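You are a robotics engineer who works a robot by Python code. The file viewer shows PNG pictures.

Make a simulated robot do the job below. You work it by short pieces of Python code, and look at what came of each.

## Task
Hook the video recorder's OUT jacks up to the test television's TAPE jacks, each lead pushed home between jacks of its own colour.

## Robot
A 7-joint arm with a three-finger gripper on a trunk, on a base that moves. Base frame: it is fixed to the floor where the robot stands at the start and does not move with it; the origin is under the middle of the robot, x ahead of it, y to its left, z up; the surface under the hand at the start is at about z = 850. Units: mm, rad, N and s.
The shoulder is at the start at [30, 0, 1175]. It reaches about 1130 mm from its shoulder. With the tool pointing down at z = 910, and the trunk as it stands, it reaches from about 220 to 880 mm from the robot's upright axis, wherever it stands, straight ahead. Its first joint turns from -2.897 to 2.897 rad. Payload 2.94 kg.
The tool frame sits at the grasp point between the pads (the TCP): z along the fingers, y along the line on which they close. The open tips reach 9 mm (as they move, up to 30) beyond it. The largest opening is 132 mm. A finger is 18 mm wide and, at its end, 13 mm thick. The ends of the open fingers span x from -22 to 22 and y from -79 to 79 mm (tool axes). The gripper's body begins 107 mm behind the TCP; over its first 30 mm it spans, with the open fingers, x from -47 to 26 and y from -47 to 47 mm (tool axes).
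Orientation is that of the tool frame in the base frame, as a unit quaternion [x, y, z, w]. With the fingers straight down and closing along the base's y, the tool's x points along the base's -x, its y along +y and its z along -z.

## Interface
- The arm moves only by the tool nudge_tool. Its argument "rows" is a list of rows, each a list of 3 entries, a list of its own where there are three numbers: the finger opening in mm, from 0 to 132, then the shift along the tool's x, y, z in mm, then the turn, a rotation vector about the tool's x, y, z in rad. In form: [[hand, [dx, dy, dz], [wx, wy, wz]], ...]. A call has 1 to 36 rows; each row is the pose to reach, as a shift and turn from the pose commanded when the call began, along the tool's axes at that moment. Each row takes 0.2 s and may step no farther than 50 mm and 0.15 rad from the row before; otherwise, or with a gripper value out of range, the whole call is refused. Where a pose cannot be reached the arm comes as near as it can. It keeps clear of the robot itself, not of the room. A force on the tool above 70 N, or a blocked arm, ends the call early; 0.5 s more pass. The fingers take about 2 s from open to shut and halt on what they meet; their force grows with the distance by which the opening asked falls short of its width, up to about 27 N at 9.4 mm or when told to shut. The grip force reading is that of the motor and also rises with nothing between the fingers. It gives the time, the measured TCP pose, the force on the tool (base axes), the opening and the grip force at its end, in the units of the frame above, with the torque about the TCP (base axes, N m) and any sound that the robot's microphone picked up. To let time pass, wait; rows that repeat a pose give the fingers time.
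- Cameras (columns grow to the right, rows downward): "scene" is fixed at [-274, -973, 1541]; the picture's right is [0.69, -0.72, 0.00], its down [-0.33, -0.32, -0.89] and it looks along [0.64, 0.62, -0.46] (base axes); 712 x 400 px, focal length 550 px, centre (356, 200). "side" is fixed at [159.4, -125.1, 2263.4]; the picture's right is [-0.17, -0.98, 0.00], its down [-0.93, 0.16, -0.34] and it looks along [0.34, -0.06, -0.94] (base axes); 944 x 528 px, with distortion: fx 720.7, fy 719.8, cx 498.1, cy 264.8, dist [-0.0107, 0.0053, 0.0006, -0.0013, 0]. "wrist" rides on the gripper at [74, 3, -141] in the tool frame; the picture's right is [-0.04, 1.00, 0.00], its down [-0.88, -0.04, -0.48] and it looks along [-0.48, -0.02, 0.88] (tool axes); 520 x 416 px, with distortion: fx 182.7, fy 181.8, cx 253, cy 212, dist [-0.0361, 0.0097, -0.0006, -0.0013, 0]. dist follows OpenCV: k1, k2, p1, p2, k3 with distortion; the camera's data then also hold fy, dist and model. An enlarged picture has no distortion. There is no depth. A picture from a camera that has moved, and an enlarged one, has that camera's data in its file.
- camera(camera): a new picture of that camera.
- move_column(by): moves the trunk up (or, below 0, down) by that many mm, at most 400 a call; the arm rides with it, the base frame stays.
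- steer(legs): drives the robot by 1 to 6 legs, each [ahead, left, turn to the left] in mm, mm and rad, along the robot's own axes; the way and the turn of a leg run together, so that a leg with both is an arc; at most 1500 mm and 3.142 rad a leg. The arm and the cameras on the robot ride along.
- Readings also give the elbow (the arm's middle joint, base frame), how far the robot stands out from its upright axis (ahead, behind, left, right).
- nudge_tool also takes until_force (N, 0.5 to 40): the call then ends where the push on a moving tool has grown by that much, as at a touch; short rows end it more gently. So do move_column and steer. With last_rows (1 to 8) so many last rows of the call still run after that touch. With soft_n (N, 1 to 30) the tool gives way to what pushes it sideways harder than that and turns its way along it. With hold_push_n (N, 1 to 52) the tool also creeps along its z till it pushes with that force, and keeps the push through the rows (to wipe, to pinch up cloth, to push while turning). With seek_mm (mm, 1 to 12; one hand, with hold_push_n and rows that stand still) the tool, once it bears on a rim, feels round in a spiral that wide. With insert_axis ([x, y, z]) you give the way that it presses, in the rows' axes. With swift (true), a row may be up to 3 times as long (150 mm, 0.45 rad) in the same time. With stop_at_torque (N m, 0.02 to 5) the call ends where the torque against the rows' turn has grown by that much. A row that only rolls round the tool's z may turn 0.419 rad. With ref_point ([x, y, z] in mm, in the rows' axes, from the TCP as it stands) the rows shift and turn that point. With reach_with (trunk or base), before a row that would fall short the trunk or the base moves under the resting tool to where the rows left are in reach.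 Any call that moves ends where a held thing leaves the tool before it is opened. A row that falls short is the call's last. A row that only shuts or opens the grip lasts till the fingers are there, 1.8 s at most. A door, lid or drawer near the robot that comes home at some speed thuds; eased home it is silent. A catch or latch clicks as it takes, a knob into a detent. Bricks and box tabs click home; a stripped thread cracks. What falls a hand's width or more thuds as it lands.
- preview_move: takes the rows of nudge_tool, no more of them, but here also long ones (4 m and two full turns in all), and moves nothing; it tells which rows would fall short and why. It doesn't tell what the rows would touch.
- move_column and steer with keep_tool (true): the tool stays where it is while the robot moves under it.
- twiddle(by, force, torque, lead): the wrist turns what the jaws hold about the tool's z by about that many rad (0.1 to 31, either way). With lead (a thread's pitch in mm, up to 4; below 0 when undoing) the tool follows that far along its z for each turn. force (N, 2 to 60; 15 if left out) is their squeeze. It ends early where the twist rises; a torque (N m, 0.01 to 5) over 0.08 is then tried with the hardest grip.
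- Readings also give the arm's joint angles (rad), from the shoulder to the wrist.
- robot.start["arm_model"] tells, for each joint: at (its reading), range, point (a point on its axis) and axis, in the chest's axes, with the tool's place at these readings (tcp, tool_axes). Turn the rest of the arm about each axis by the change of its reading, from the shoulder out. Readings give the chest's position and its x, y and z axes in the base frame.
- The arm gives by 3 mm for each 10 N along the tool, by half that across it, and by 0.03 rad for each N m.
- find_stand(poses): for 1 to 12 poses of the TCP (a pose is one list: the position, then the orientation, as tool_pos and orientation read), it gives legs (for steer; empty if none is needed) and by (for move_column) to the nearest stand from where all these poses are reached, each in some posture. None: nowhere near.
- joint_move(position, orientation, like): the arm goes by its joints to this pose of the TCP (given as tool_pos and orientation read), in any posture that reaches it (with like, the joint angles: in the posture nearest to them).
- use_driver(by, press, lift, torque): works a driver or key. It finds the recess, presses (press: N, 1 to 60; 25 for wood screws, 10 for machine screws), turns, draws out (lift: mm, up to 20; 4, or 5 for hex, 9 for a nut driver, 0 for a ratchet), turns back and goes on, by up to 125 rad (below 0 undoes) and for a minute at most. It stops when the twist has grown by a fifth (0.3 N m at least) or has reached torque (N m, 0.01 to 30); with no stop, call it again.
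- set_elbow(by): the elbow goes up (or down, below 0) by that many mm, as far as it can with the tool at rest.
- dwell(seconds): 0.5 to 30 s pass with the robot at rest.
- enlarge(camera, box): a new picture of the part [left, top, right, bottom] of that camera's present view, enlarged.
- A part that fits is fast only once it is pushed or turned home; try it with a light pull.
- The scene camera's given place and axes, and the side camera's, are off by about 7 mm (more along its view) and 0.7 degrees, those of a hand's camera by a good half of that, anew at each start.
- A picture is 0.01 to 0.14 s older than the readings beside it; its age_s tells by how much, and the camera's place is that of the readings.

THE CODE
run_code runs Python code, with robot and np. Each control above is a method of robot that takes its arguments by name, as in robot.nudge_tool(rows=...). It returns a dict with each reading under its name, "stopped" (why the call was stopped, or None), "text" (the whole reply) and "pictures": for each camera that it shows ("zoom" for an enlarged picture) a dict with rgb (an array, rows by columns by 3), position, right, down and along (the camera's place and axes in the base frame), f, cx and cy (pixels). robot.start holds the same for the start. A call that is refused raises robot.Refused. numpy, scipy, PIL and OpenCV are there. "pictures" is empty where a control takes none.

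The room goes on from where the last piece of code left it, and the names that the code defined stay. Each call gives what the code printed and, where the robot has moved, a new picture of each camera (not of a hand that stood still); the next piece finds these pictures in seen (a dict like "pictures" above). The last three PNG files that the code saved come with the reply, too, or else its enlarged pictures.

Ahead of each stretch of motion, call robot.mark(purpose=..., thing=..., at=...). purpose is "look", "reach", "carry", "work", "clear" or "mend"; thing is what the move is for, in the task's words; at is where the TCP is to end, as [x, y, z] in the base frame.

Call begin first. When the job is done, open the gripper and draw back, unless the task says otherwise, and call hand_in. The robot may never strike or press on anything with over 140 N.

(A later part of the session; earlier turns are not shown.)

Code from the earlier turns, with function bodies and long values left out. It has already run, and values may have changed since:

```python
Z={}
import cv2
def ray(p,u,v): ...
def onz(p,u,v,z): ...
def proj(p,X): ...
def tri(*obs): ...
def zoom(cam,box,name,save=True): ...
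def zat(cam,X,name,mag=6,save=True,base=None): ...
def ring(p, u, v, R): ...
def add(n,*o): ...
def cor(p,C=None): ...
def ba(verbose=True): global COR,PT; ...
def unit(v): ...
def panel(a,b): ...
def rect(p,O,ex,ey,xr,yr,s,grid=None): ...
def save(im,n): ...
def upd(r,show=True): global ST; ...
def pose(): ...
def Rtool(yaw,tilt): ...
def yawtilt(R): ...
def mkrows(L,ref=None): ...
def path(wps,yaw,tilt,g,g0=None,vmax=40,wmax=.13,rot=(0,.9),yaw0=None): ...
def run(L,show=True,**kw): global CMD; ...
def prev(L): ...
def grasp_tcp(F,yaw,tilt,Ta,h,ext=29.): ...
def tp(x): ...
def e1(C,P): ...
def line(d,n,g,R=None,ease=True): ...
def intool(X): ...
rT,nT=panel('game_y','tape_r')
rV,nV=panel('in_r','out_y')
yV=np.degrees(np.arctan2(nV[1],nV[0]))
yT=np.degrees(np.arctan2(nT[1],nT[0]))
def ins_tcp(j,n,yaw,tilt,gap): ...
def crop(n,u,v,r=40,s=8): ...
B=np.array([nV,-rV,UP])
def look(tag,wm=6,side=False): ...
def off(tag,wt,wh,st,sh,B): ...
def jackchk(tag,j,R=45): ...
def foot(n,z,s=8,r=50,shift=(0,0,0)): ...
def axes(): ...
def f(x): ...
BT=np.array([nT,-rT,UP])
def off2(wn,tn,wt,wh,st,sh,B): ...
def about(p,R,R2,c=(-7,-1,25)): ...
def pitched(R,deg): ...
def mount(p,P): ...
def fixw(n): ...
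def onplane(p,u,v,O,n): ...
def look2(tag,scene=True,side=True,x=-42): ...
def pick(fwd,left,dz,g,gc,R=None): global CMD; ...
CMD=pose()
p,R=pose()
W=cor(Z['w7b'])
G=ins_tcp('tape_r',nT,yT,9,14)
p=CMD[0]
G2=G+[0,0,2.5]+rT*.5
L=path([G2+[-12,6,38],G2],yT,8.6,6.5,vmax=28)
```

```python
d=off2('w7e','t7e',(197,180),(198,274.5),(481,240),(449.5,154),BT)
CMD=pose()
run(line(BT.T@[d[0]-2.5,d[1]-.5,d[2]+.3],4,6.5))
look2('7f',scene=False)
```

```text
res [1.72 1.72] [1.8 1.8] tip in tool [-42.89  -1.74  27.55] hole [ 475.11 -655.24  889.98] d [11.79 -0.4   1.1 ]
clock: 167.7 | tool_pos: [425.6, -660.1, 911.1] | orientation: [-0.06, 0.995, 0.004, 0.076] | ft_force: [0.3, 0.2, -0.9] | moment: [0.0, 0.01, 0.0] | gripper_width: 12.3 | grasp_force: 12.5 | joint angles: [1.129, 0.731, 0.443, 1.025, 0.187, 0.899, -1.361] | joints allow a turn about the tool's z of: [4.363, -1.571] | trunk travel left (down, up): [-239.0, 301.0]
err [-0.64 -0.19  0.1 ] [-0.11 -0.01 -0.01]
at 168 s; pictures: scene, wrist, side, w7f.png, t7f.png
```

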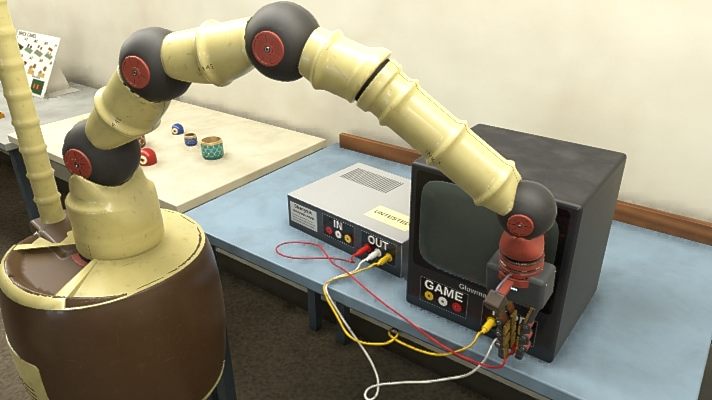

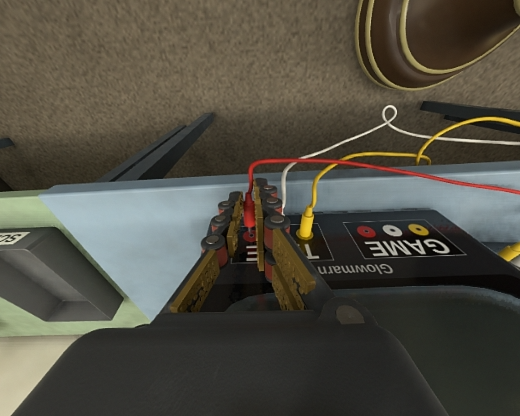

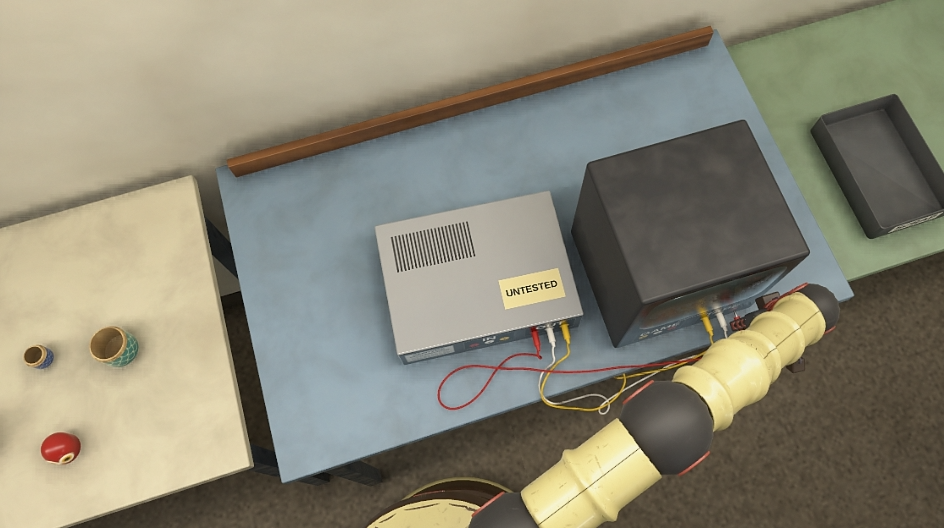

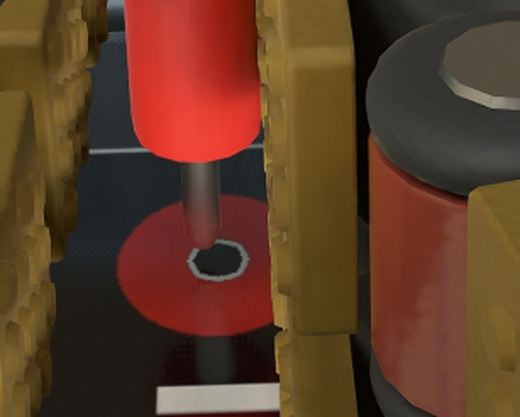

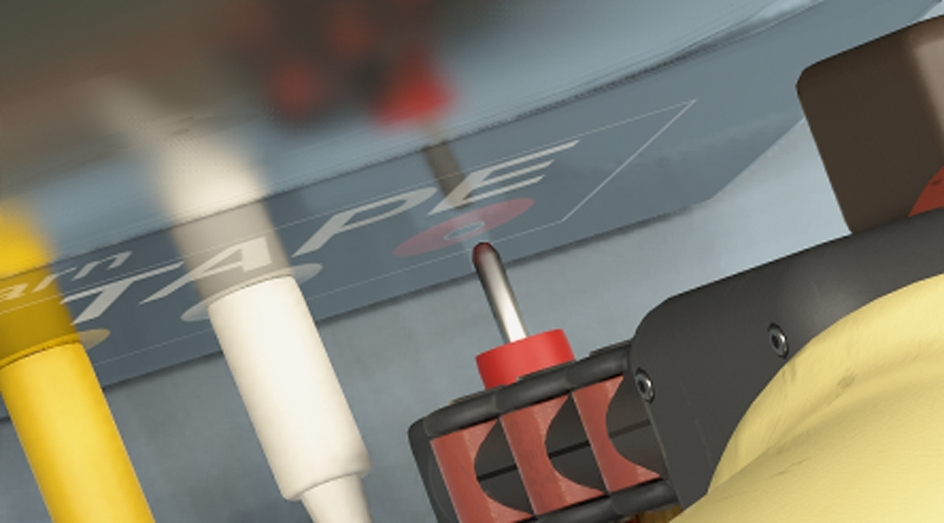

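```python
d=off2('w7f','t7f',(203,245.5),(218.5,261),(482,242.5),(466,230),BT)
assert abs(d[1])<1.6 and abs(d[2])<1.3
robot.mark(purpose='work',thing='red plug into the television red TAPE jack',at=(pose()[0]+nT*(d[0]+14)+[0,0,3]).tolist())
CMD=pose();p0,Rc=CMD
L=[]
for x,u,t in [(-1.3,0,0),(-.4,0,0),(1.2,0,0),(3,0.3,0),(5,1,0),(7,1.8,.5),(8.5,2.4,1.1),(9.5,2.6,1.6)]:
    R2=pitched(Rc,t);L.append((about(p0+BT.T@[d[0]+x,d[1],d[2]+u],Rc,R2),R2,6.5))
r=run(L,until_force=9);print(BT@(pose()[0]-p0))
look2('7g',scene=False,x=-30)
```

```text
res [1.29 1.29] [1.25 1.25] tip in tool [-43.56  -2.13  28.38] hole [ 474.89 -654.97  889.62] d [ 2.18  1.34 -0.05]
clock: 169.8 | tool_pos: [435.0, -657.8, 911.0] | orientation: [-0.058, 0.994, 0.007, 0.087] | ft_force: [-3.8, 0.1, -1.8] | moment: [0.03, 0.14, 0.02] | gripper_width: 12.3 | grasp_force: 12.3 | joint angles: [1.124, 0.733, 0.443, 1.021, 0.213, 0.897, -1.372] | joints allow a turn about the tool's z of: [4.363, -1.571] | trunk travel left (down, up): [-239.0, 301.0]
err [-1.39 -0.31 -2.34] [ 0.25  0.35 -0.2 ]
[ 9.6   1.19 -0.1 ]
at 170 s; pictures: scene, wrist, side, w7g.png, t7g.png
```

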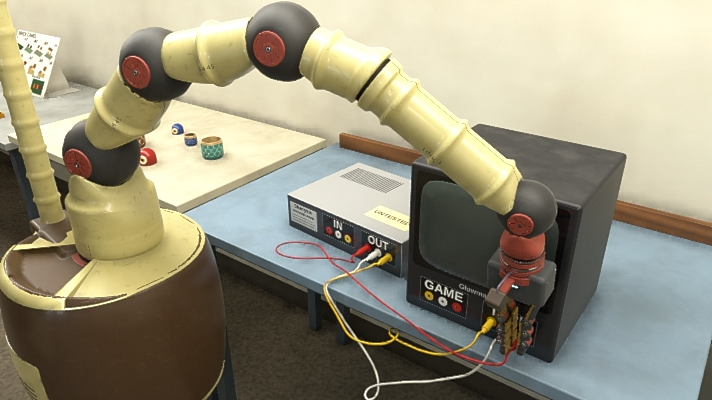

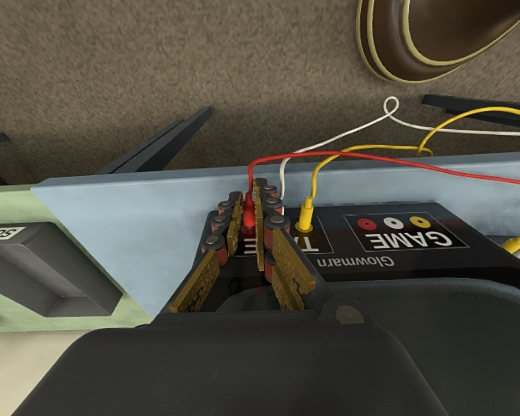

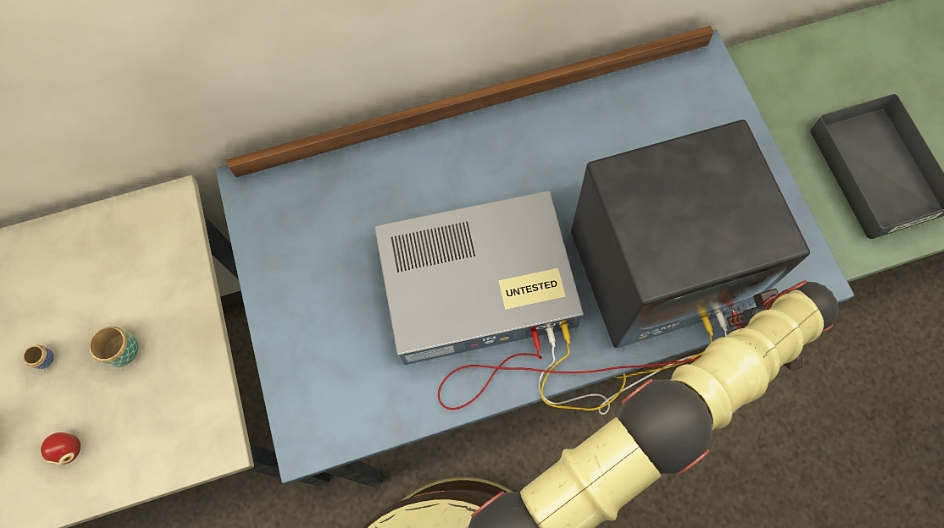

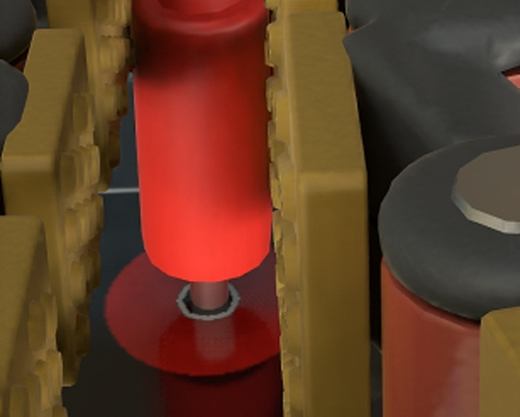

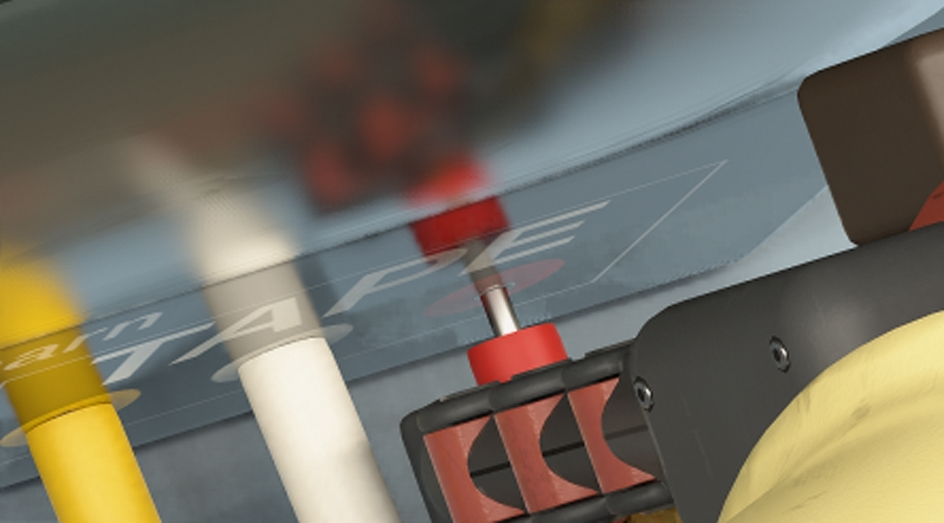

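```python
pc,Rc=CMD;R2=pitched(Rc,.3);p2=about(pc,Rc,R2)
run([(pc,Rc,0)])
L=[(p2+nT*x,R2,0) for x in [2,3.5,5,6.5,7.7,8.8,9.7]]
r=run(L,until_force=20);print(BT@(pose()[0]-p0))
look2('7h',scene=False,x=-25)
```

```text
clock: 170.5 | tool_pos: [435.0, -657.8, 910.8] | orientation: [-0.059, 0.994, 0.007, 0.088] | ft_force: [-4.9, -1.7, -1.1] | mean force: [-4.87, 0.15, -1.63] | moment: [0.02, 0.18, 0.02] | gripper_width: 11.7 | grasp_force: 27.4 | joint angles: [1.126, 0.733, 0.443, 1.021, 0.218, 0.895, -1.379] | joints allow a turn about the tool's z of: [4.363, -1.571] | trunk travel left (down, up): [-239.0, 301.0]
err [-1.39 -0.31 -2.54] [ 0.24  0.23 -0.08]
clock: 172.4 | tool_pos: [441.7, -658.2, 912.1] | orientation: [-0.059, 0.994, 0.006, 0.086] | ft_force: [-12.6, -1.4, 1.8] | moment: [-0.04, 0.35, 0.01] | gripper_width: 11.7 | grasp_force: 27.3 | joint angles: [1.114, 0.742, 0.438, 1.011, 0.209, 0.901, -1.36] | joints allow a turn about the tool's z of: [4.363, -1.571] | trunk travel left (down, up): [-239.0, 301.0]
err [-4.21 -1.82 -1.18] [ 0.08  0.75 -0.09]
[16.21  0.02  1.  ]
at 172 s; pictures: scene, wrist, side, w7h.png, t7h.png
```

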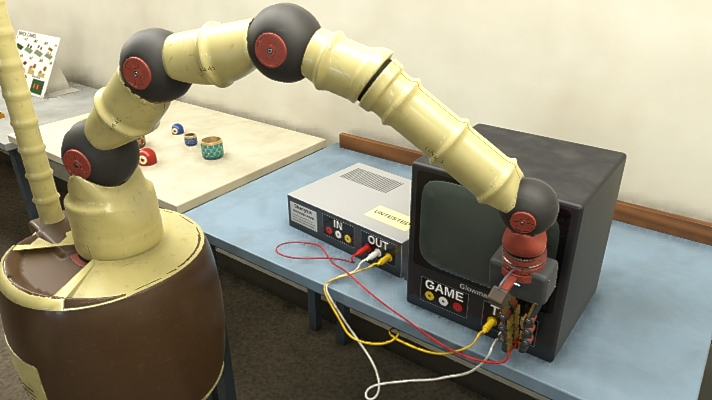

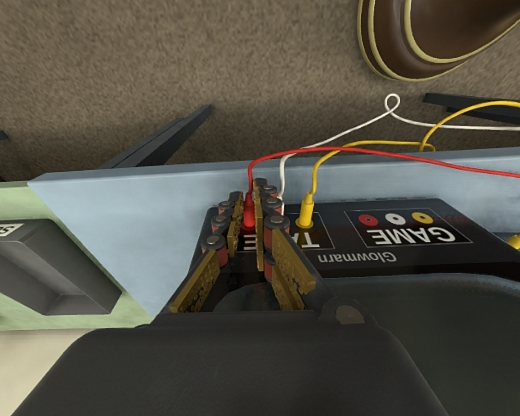

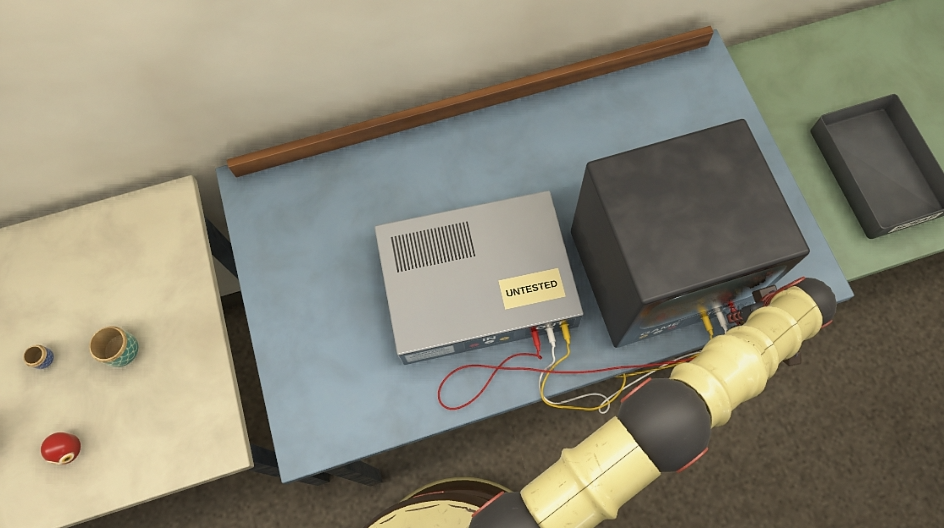

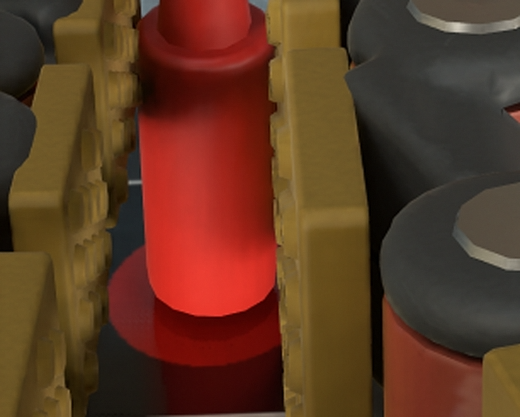

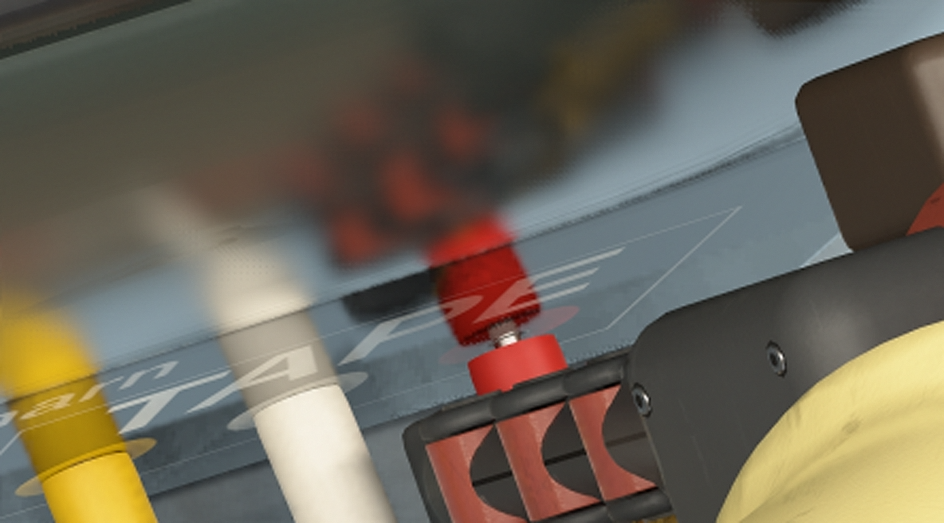

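```python
def tvshift(tag):
    zat('scene',PT['game_w'],'s'+tag+'g',6,False);zat('side',(PT['game_w']+PT['tape_w'])/2,'t'+tag+'g',6)
    S=cor(Z['s'+tag+'g']);T=cor(Z['t'+tag+'g']);out={}
    for j in ('game_y','game_w','game_r'):
        a=ring(Z['s'+tag+'g'],*proj(S,PT[j]),40);b=ring(Z['t'+tag+'g'],*proj(T,PT[j]),40)
        X,e=tri((S,*a[:2]),(T,*b[:2]));out[j]=X;print(j,BT@(X-PT[j]),e)
    r=out['game_r']-out['game_y'];print('turn',np.degrees(np.arctan2(r[0],-r[1]))-yT)
tvshift('7i')
zoom('side',[600,235,825,360],'t_tvall2',False)
save(cv2.addWeighted(Z['t_tvall']['rgb'],.5,Z['t_tvall2']['rgb'],.5,0),'a')
zat('scene',tp([-10,0,25]),'s7i',10)
```

```text
game_y [ 1.27 -0.38 -0.1 ] [0.57 0.57]
game_w [ 0.84 -0.5   0.23] [0.81 0.81]
game_r [ 3.61 -0.02 -1.22] [0. 0.]
turn 2.242193634987138
at 172 s; pictures: t7ig.png, a.png, s7i.png
```

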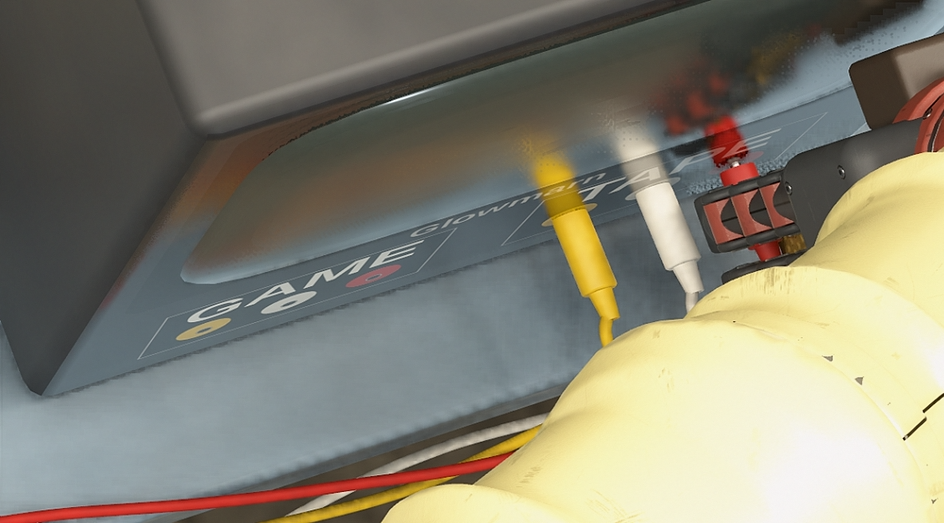

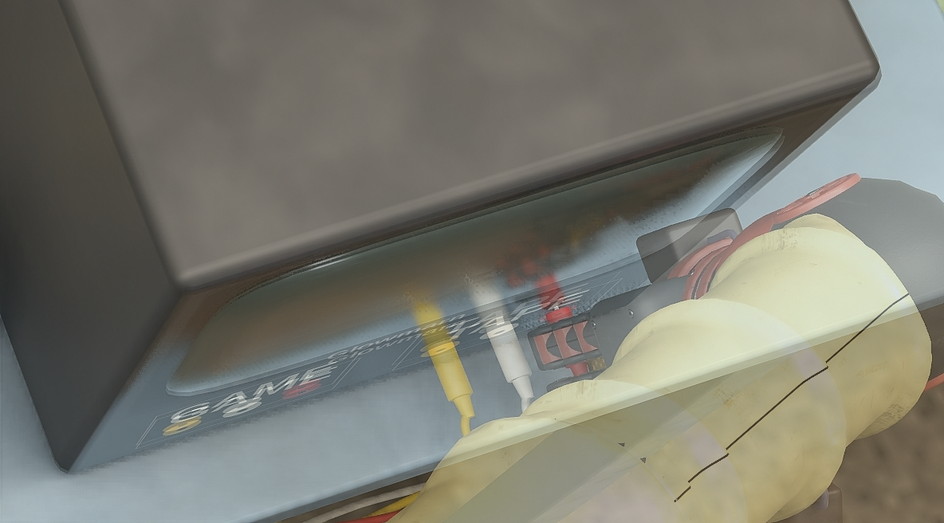

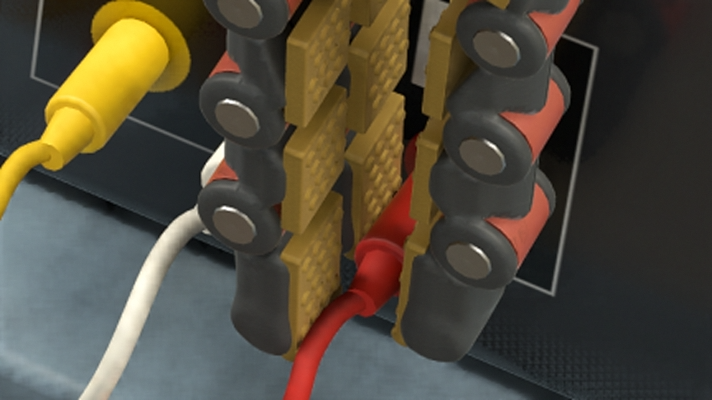

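```python
ref=None
for n,u,v in [('t3h',755,35),('t7e',681,23),('t7f',696,99),('t7g',727,160),('t7h',741,207)]:
    X=onz(cor(Z[n]),u,v,928);ref=X if ref is None else ref;print(n,BT@(X-ref))
zat('wrist',tp([-10,0,28]),'w7j',6);fixw('w7j')
print(yawtilt(pose()[1]))
for n,(u,v) in [('w7b',(230,339)),('w7b',(223,138)),('w7b',(88,196))]: print(n,(u-Z[n]['cx'])/Z[n]['f'],(v-Z[n]['cy'])/Z[n]['f'])
print({k:Z['w7j'][k] for k in('f','cx','cy')},{k:Z['w7b'][k] for k in('f','cx','cy')})
```

```text
t3h [0. 0. 0.]
t7e [ 1.66 -0.11  0.  ]
t7f [ 1.66 -0.07  0.  ]
t7g [ 1.6 -0.1  0. ]
t7h [ 3.25 -0.65  0.  ]
(np.float64(6.784769290208703), np.float64(9.895784516154986), np.float64(0.10209384213049061))
w7b -0.019000834182964128 0.08221336546482527
w7b -0.02548892390397627 -0.10408749652423765
w7b -0.15061636852349614 -0.05032903883585134
{'f': 1088.3, 'cx': 262.7, 'cy': 253.7} {'f': 1078.9, 'cx': 250.5, 'cy': 250.3}
at 172 s; pictures: w7j.png
```

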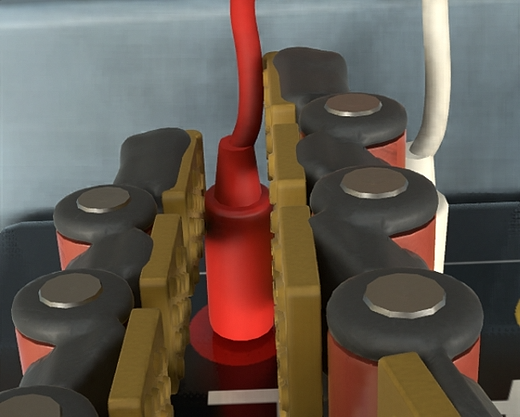

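```python
pc,Rc=CMD;R2=pitched(Rc,-1.1);p2=about(pc,Rc,R2,(-33,0,28))+[0,0,.3]
L=[(p2,R2,0),(p2+nT*2,R2,0),(p2+nT*3.2,R2,0)]
r=run(L,until_force=15);print(BT@(pose()[0]-p0))
look2('7k',scene=False,x=-25)
```

```text
clock: 173.6 | tool_pos: [445.8, -658.0, 913.6] | orientation: [-0.059, 0.995, 0.006, 0.085] | ft_force: [1.4, -1.2, 1.2] | moment: [-0.05, -0.03, 0.0] | gripper_width: 11.9 | grasp_force: 26.4 | joint angles: [1.112, 0.742, 0.436, 1.009, 0.209, 0.904, -1.356] | joints allow a turn about the tool's z of: [4.363, -1.571] | trunk travel left (down, up): [-239.0, 301.0] | heard: snap | stopped in row 3: the force on the tool changed by as much as was asked; the commanded pose now lies on the row's line, as far along as the tool got
STOPPED stopped in row 3: the force on the tool changed by as much as was asked; the commanded pose now lies on the row's line, as far along as the tool got
[20.31 -0.26  2.5 ]
at 174 s; pictures: scene, wrist, side, w7k.png, t7k.png
```

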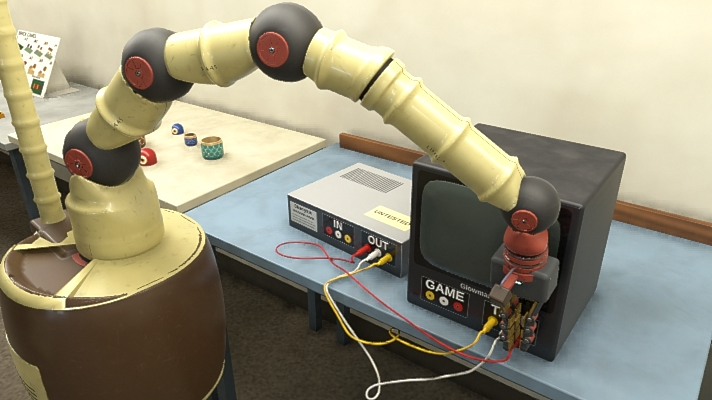

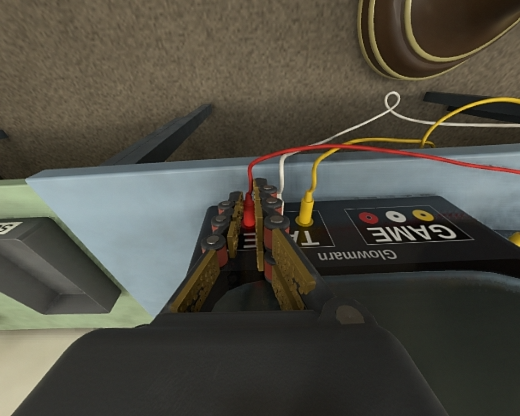

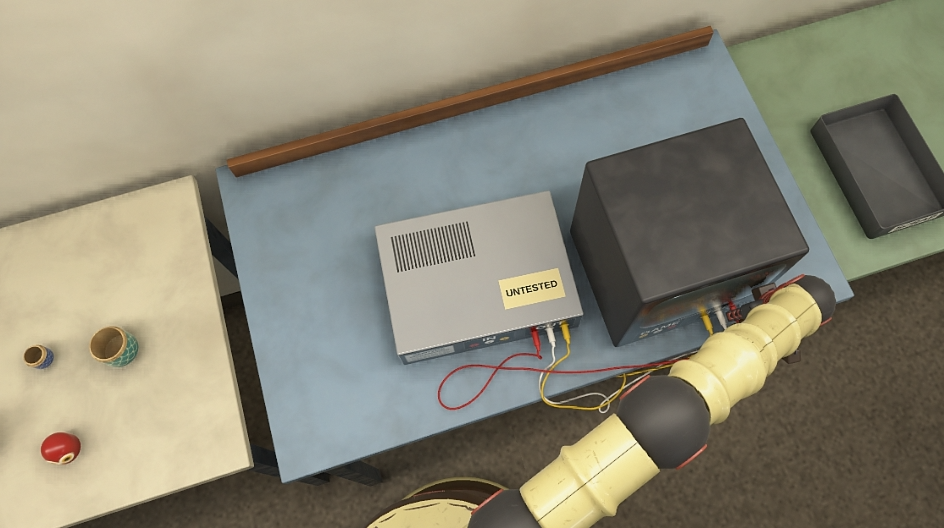

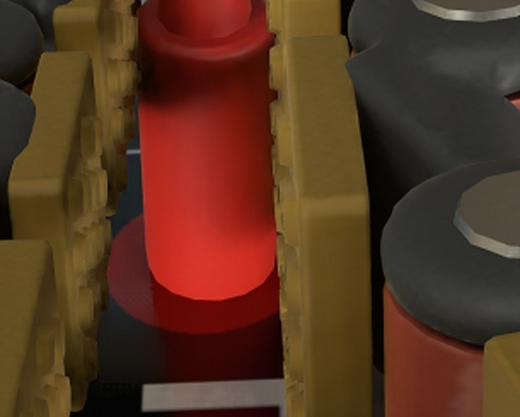

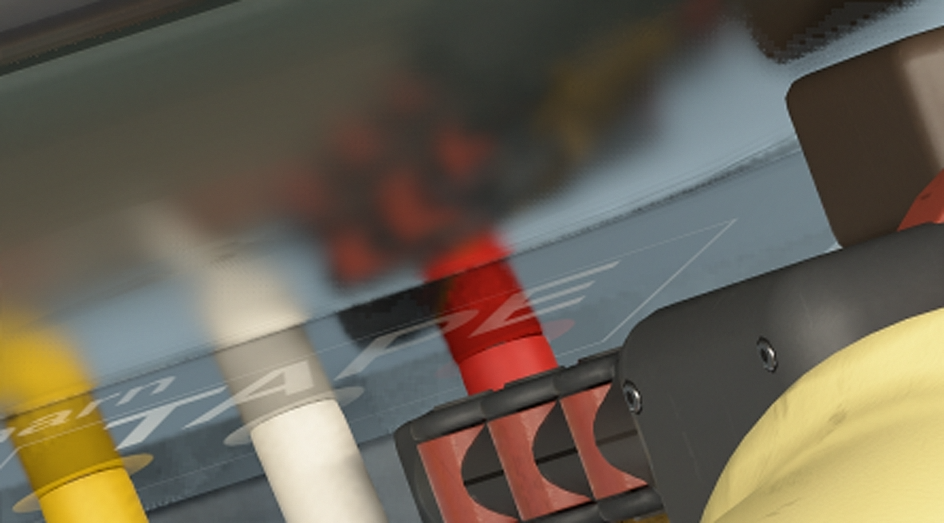

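```python
L=line(-nT*1.3,1,0);L+=[L[-1]]*2
r=run(L);print(BT@(pose()[0]-p0))
assert np.array(r['mean force'])@nT>2.5
E=np.array([350,-590,1040.])
robot.mark(purpose='clear',thing='red plug in the television TAPE jack',at=E.tolist())
CMD=(CMD[0]+nT*1.0,CMD[1])
run(line([0,0,0],1,18))
CMD=pose();p=CMD[0]
L=path([p-nT*10+[0,0,28],p-nT*45+[0,15,78],E],yT,7,18,vmax=35)
L=[(a,b,18 if i<3 else 60) for i,(a,b,c) in enumerate(L)]
run(L)
zat('scene',PT['out_w'],'sEa',6);zat('scene',PT['tape_w'],'sEb',6);zat('side',PT['out_w']-nV*20,'tEa',10)
```

```text
clock: 174.2 | tool_pos: [445.6, -658.0, 913.7] | orientation: [-0.06, 0.994, 0.005, 0.086] | ft_force: [5.5, -1.3, -2.4] | mean force: [4.17, -1.4, -2.12] | moment: [-0.12, -0.03, -0.03] | gripper_width: 11.9 | grasp_force: 26.7 | joint angles: [1.112, 0.738, 0.438, 1.014, 0.209, 0.899, -1.358] | joints allow a turn about the tool's z of: [4.363, -1.571] | trunk travel left (down, up): [-239.0, 301.0]
err [1.09 0.15 0.1 ] [-0.12 -0.13  0.11]
[20.11 -0.24  2.6 ]
clock: 175.9 | tool_pos: [445.4, -657.7, 913.6] | orientation: [-0.06, 0.994, 0.003, 0.086] | ft_force: [0.2, -0.3, -0.1] | mean force: [0.21, -0.07, 0.03] | moment: [0.0, 0.0, -0.02] | gripper_width: 17.8 | grasp_force: 0.1 | joint angles: [1.112, 0.738, 0.438, 1.014, 0.211, 0.895, -1.36] | joints allow a turn about the tool's z of: [4.363, -1.571] | trunk travel left (down, up): [-239.0, 301.0]
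err [-0.1   0.33  0.  ] [-0.34 -0.14  0.09]
clock: 178.1 | tool_pos: [348.6, -590.2, 1041.7] | orientation: [-0.058, 0.997, 0.009, 0.059] | ft_force: [0.6, -0.2, 0.0] | moment: [0.02, 0.03, -0.02] | gripper_width: 60.4 | grasp_force: 0.1 | joint angles: [1.18, 0.36, 0.48, 1.312, 0.145, 0.969, -1.377] | joints allow a turn about the tool's z of: [4.363, -1.571] | trunk travel left (down, up): [-239.0, 301.0]
err [-1.4 -0.2  1.7] [0.61 0.26 0.02]
at 178 s; pictures: scene, wrist, side, sEa.png, sEb.png, tEa.png
```

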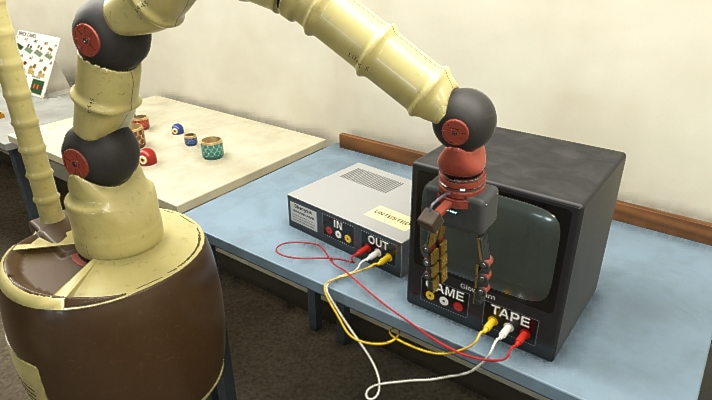

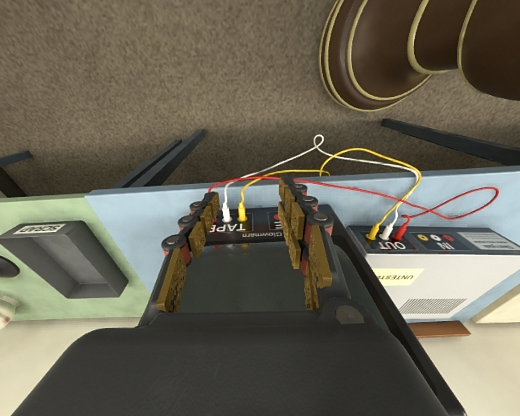

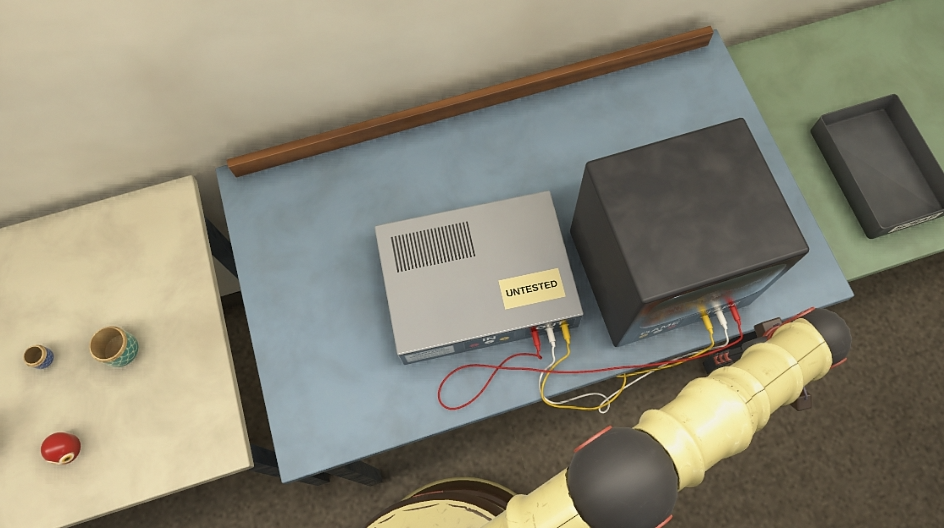

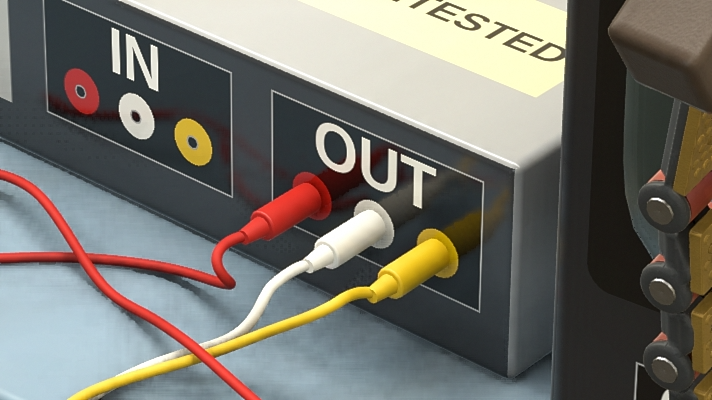

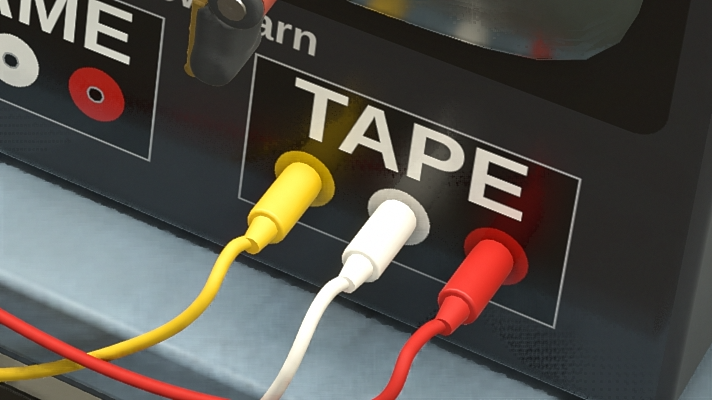

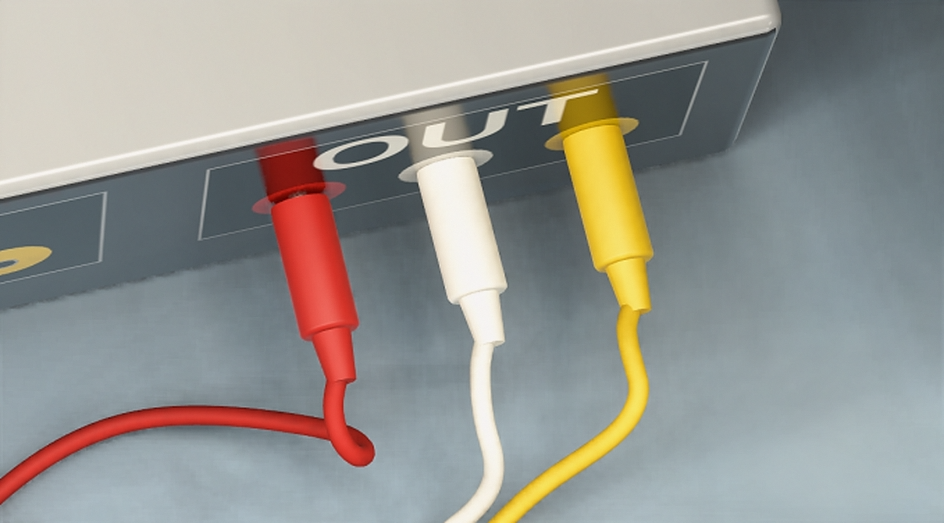

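```python
zat('side',PT['tape_w']-nT*15,'tEb',10,False)
A=rect(Z['tEa'],PT['out_w'],rV,nV,(-45,45),(-42,10),12,5)
Bq=rect(Z['tEb'],PT['tape_w']+nT*5,rT,nT,(-45,45),(-42,10),12,5)
save(A,'a');save(Bq,'b');save(Z['tEb']['rgb'],'c')
```

```text
at 178 s; pictures: a.png, b.png, c.png
```

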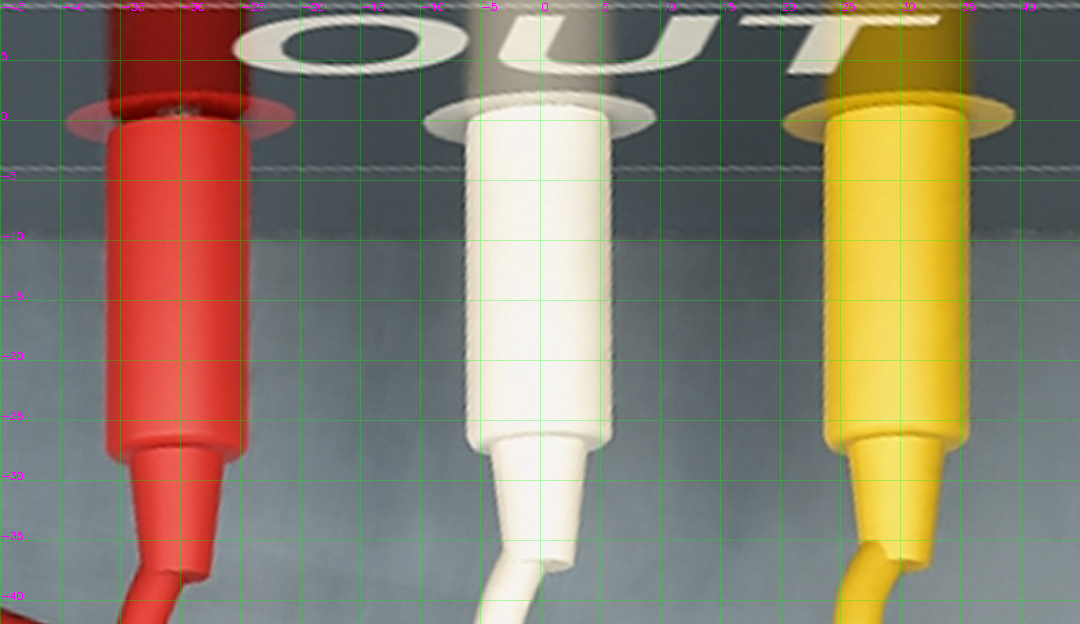

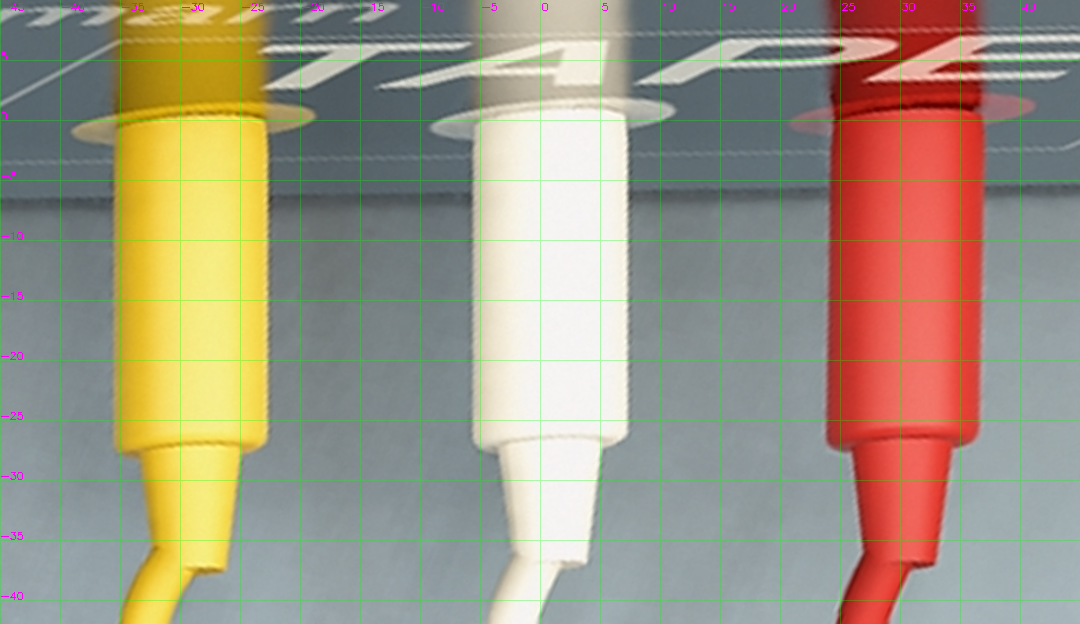

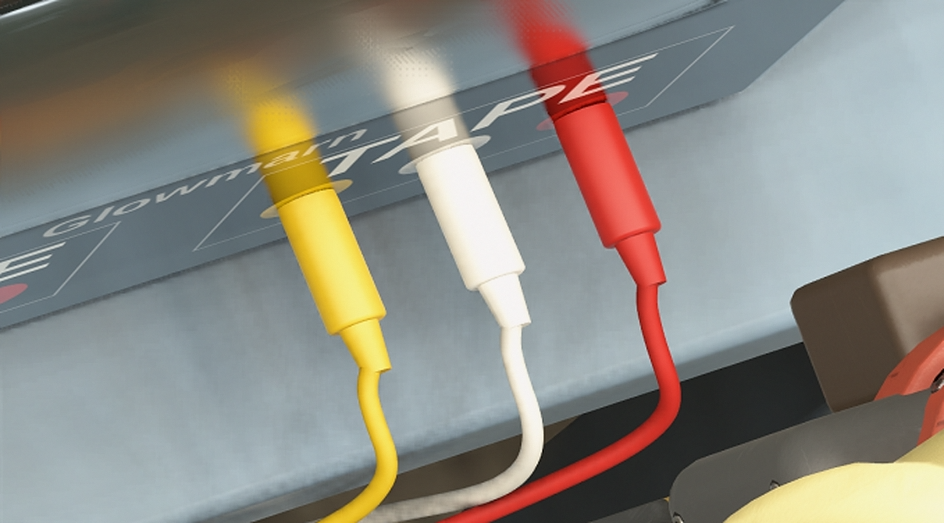

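```python
TIP=np.array([-40,0,25.5])
G=ins_tcp('out_r',nV,yV,3,-12.9);print(G)
robot.mark(purpose='reach',thing='red plug in the recorder OUT jack, to press it fully home',at=G.tolist())
CMD=pose()
L=path([[368,-400,1025],[445,-275,975],G+[-2,0,34],G+[0,0,20]],yV,3,19,vmax=42)
prev(L);run(L)
zat('wrist',tp([-10,0,45]),'w8a',5,False);fixw('w8a')
save(np.hstack([foot('w8a',890.5,6),foot('tEa',890.5,6)]),'a');zat('scene',PT['out_r']+[-20,0,10],'s8a',8)
```

```text
[ 471.19 -259.55  913.94]
13 every row is in reach
clock: 181.0 | tool_pos: [471.6, -260.3, 931.7] | orientation: [-0.021, 0.999, 0.001, 0.025] | ft_force: [0.4, -0.1, 0.0] | moment: [0.02, 0.01, -0.04] | gripper_width: 18.8 | grasp_force: 0.0 | joint angles: [0.593, 0.068, 0.723, 1.773, 0.059, 0.532, -0.684] | joints allow a turn about the tool's z of: [3.665, -2.269] | trunk travel left (down, up): [-239.0, 301.0]
err [ 0.41 -0.75 -2.24] [0.05 0.13 0.18]
at 181 s; pictures: scene, wrist, side, a.png, s8a.png
```

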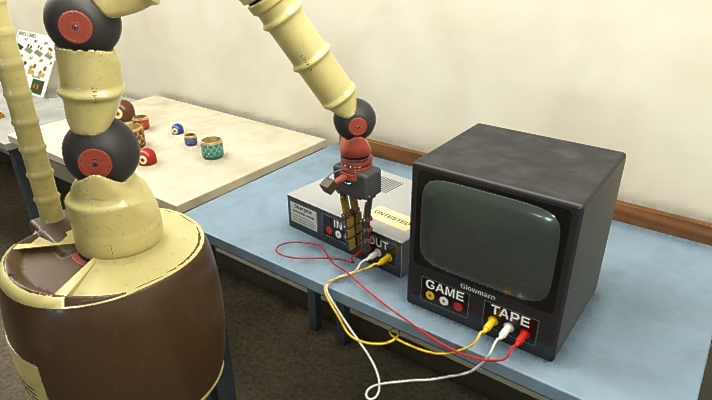

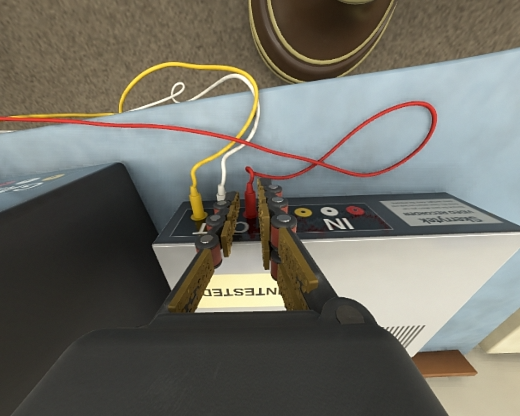

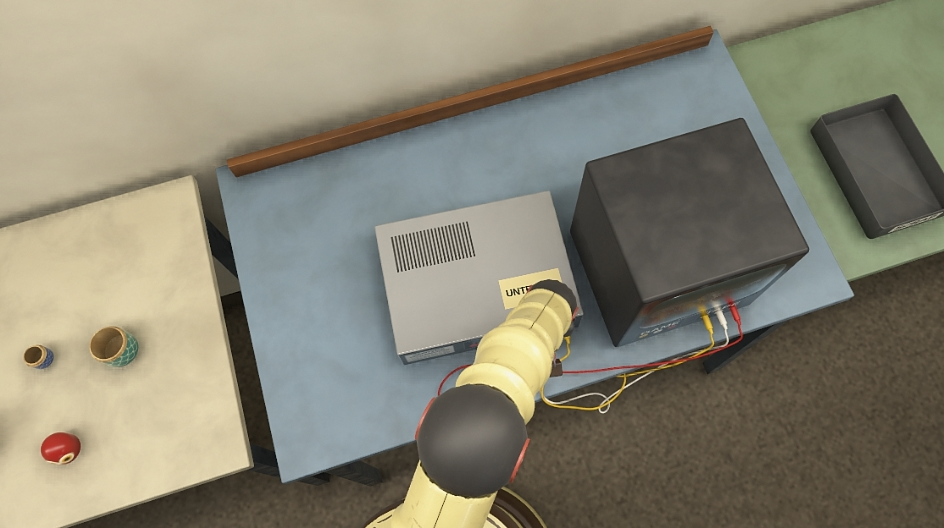

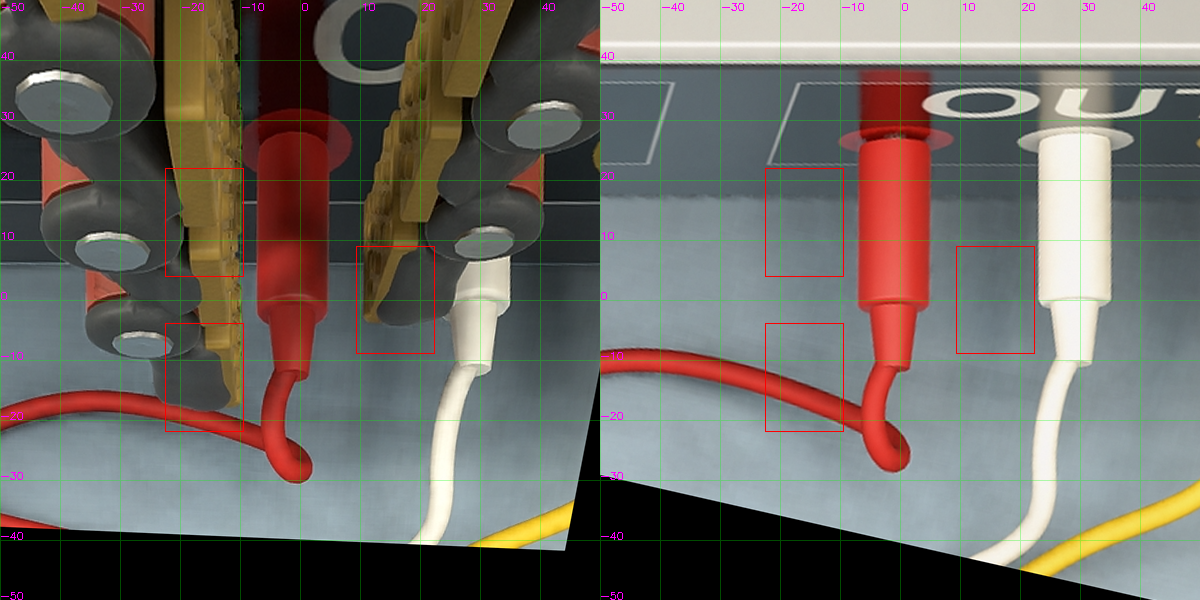

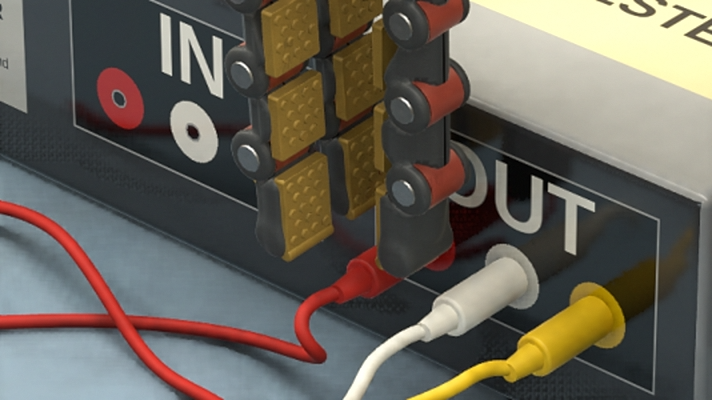

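```python
CMD=pose()
L=line(B.T@[-.9,1.3,-5],1,19,ease=False);CMD0=CMD
L+=[(L[0][0]-[0,0,k],L[0][1],19) for k in (5,10,13,14.5)]
r=run(L,until_force=5);assert not r['stopped']
run(line([0,0,0],1,0))
p0=pose()[0]
robot.mark(purpose='work',thing='red plug into the recorder red OUT jack',at=(p0+nV*1).tolist())
L=[(CMD[0]+nV*x,CMD[1],0) for x in (1.5,3,4,4.8)]
r=run(L,until_force=20);print(B@(pose()[0]-p0))
look2('8b',side=False,x=-25)
zat('scene',PT['in_w'],'s8c',8,False);jackchk('8c','in_r')
```

```text
clock: 182.3 | tool_pos: [470.6, -259.1, 911.4] | orientation: [-0.02, 0.999, 0.001, 0.026] | ft_force: [-0.7, 1.1, 0.2] | moment: [0.02, -0.02, 0.05] | gripper_width: 18.8 | grasp_force: 0.1 | joint angles: [0.593, 0.094, 0.745, 1.766, 0.068, 0.49, -0.691] | joints allow a turn about the tool's z of: [3.665, -2.269] | trunk travel left (down, up): [-239.0, 301.0]
err [-0.05 -0.06 -0.8 ] [ 0.01 -0.11 -0.11]
clock: 183.3 | tool_pos: [470.8, -259.4, 913.5] | orientation: [-0.02, 1.0, -0.002, 0.023] | ft_force: [0.9, 0.7, 0.7] | mean force: [0.29, 0.12, -0.16] | moment: [0.01, 0.01, 0.04] | gripper_width: 11.7 | grasp_force: 26.7 | joint angles: [0.588, 0.098, 0.742, 1.765, 0.051, 0.494, -0.672] | joints allow a turn about the tool's z of: [3.665, -2.269] | trunk travel left (down, up): [-239.0, 301.0]
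err [ 0.15 -0.36  1.3 ] [-0.35  0.22 -0.13]
clock: 184.5 | tool_pos: [471.1, -259.5, 913.5] | orientation: [-0.02, 1.0, 0.0, 0.023] | ft_force: [-8.5, 0.2, 2.4] | moment: [0.04, 0.08, 0.0] | gripper_width: 11.7 | grasp_force: 27.0 | joint angles: [0.586, 0.105, 0.74, 1.758, 0.054, 0.501, -0.674] | joints allow a turn about the tool's z of: [3.665, -2.269] | trunk travel left (down, up): [-239.0, 301.0]
err [-4.35 -0.65  1.3 ] [-0.12  0.23 -0.12]
[ 0.3  -0.11  0.  ]
in_r px shift [-0.  -0.1]
at 184 s; pictures: scene, wrist, side, w8b.png, s8b.png
```

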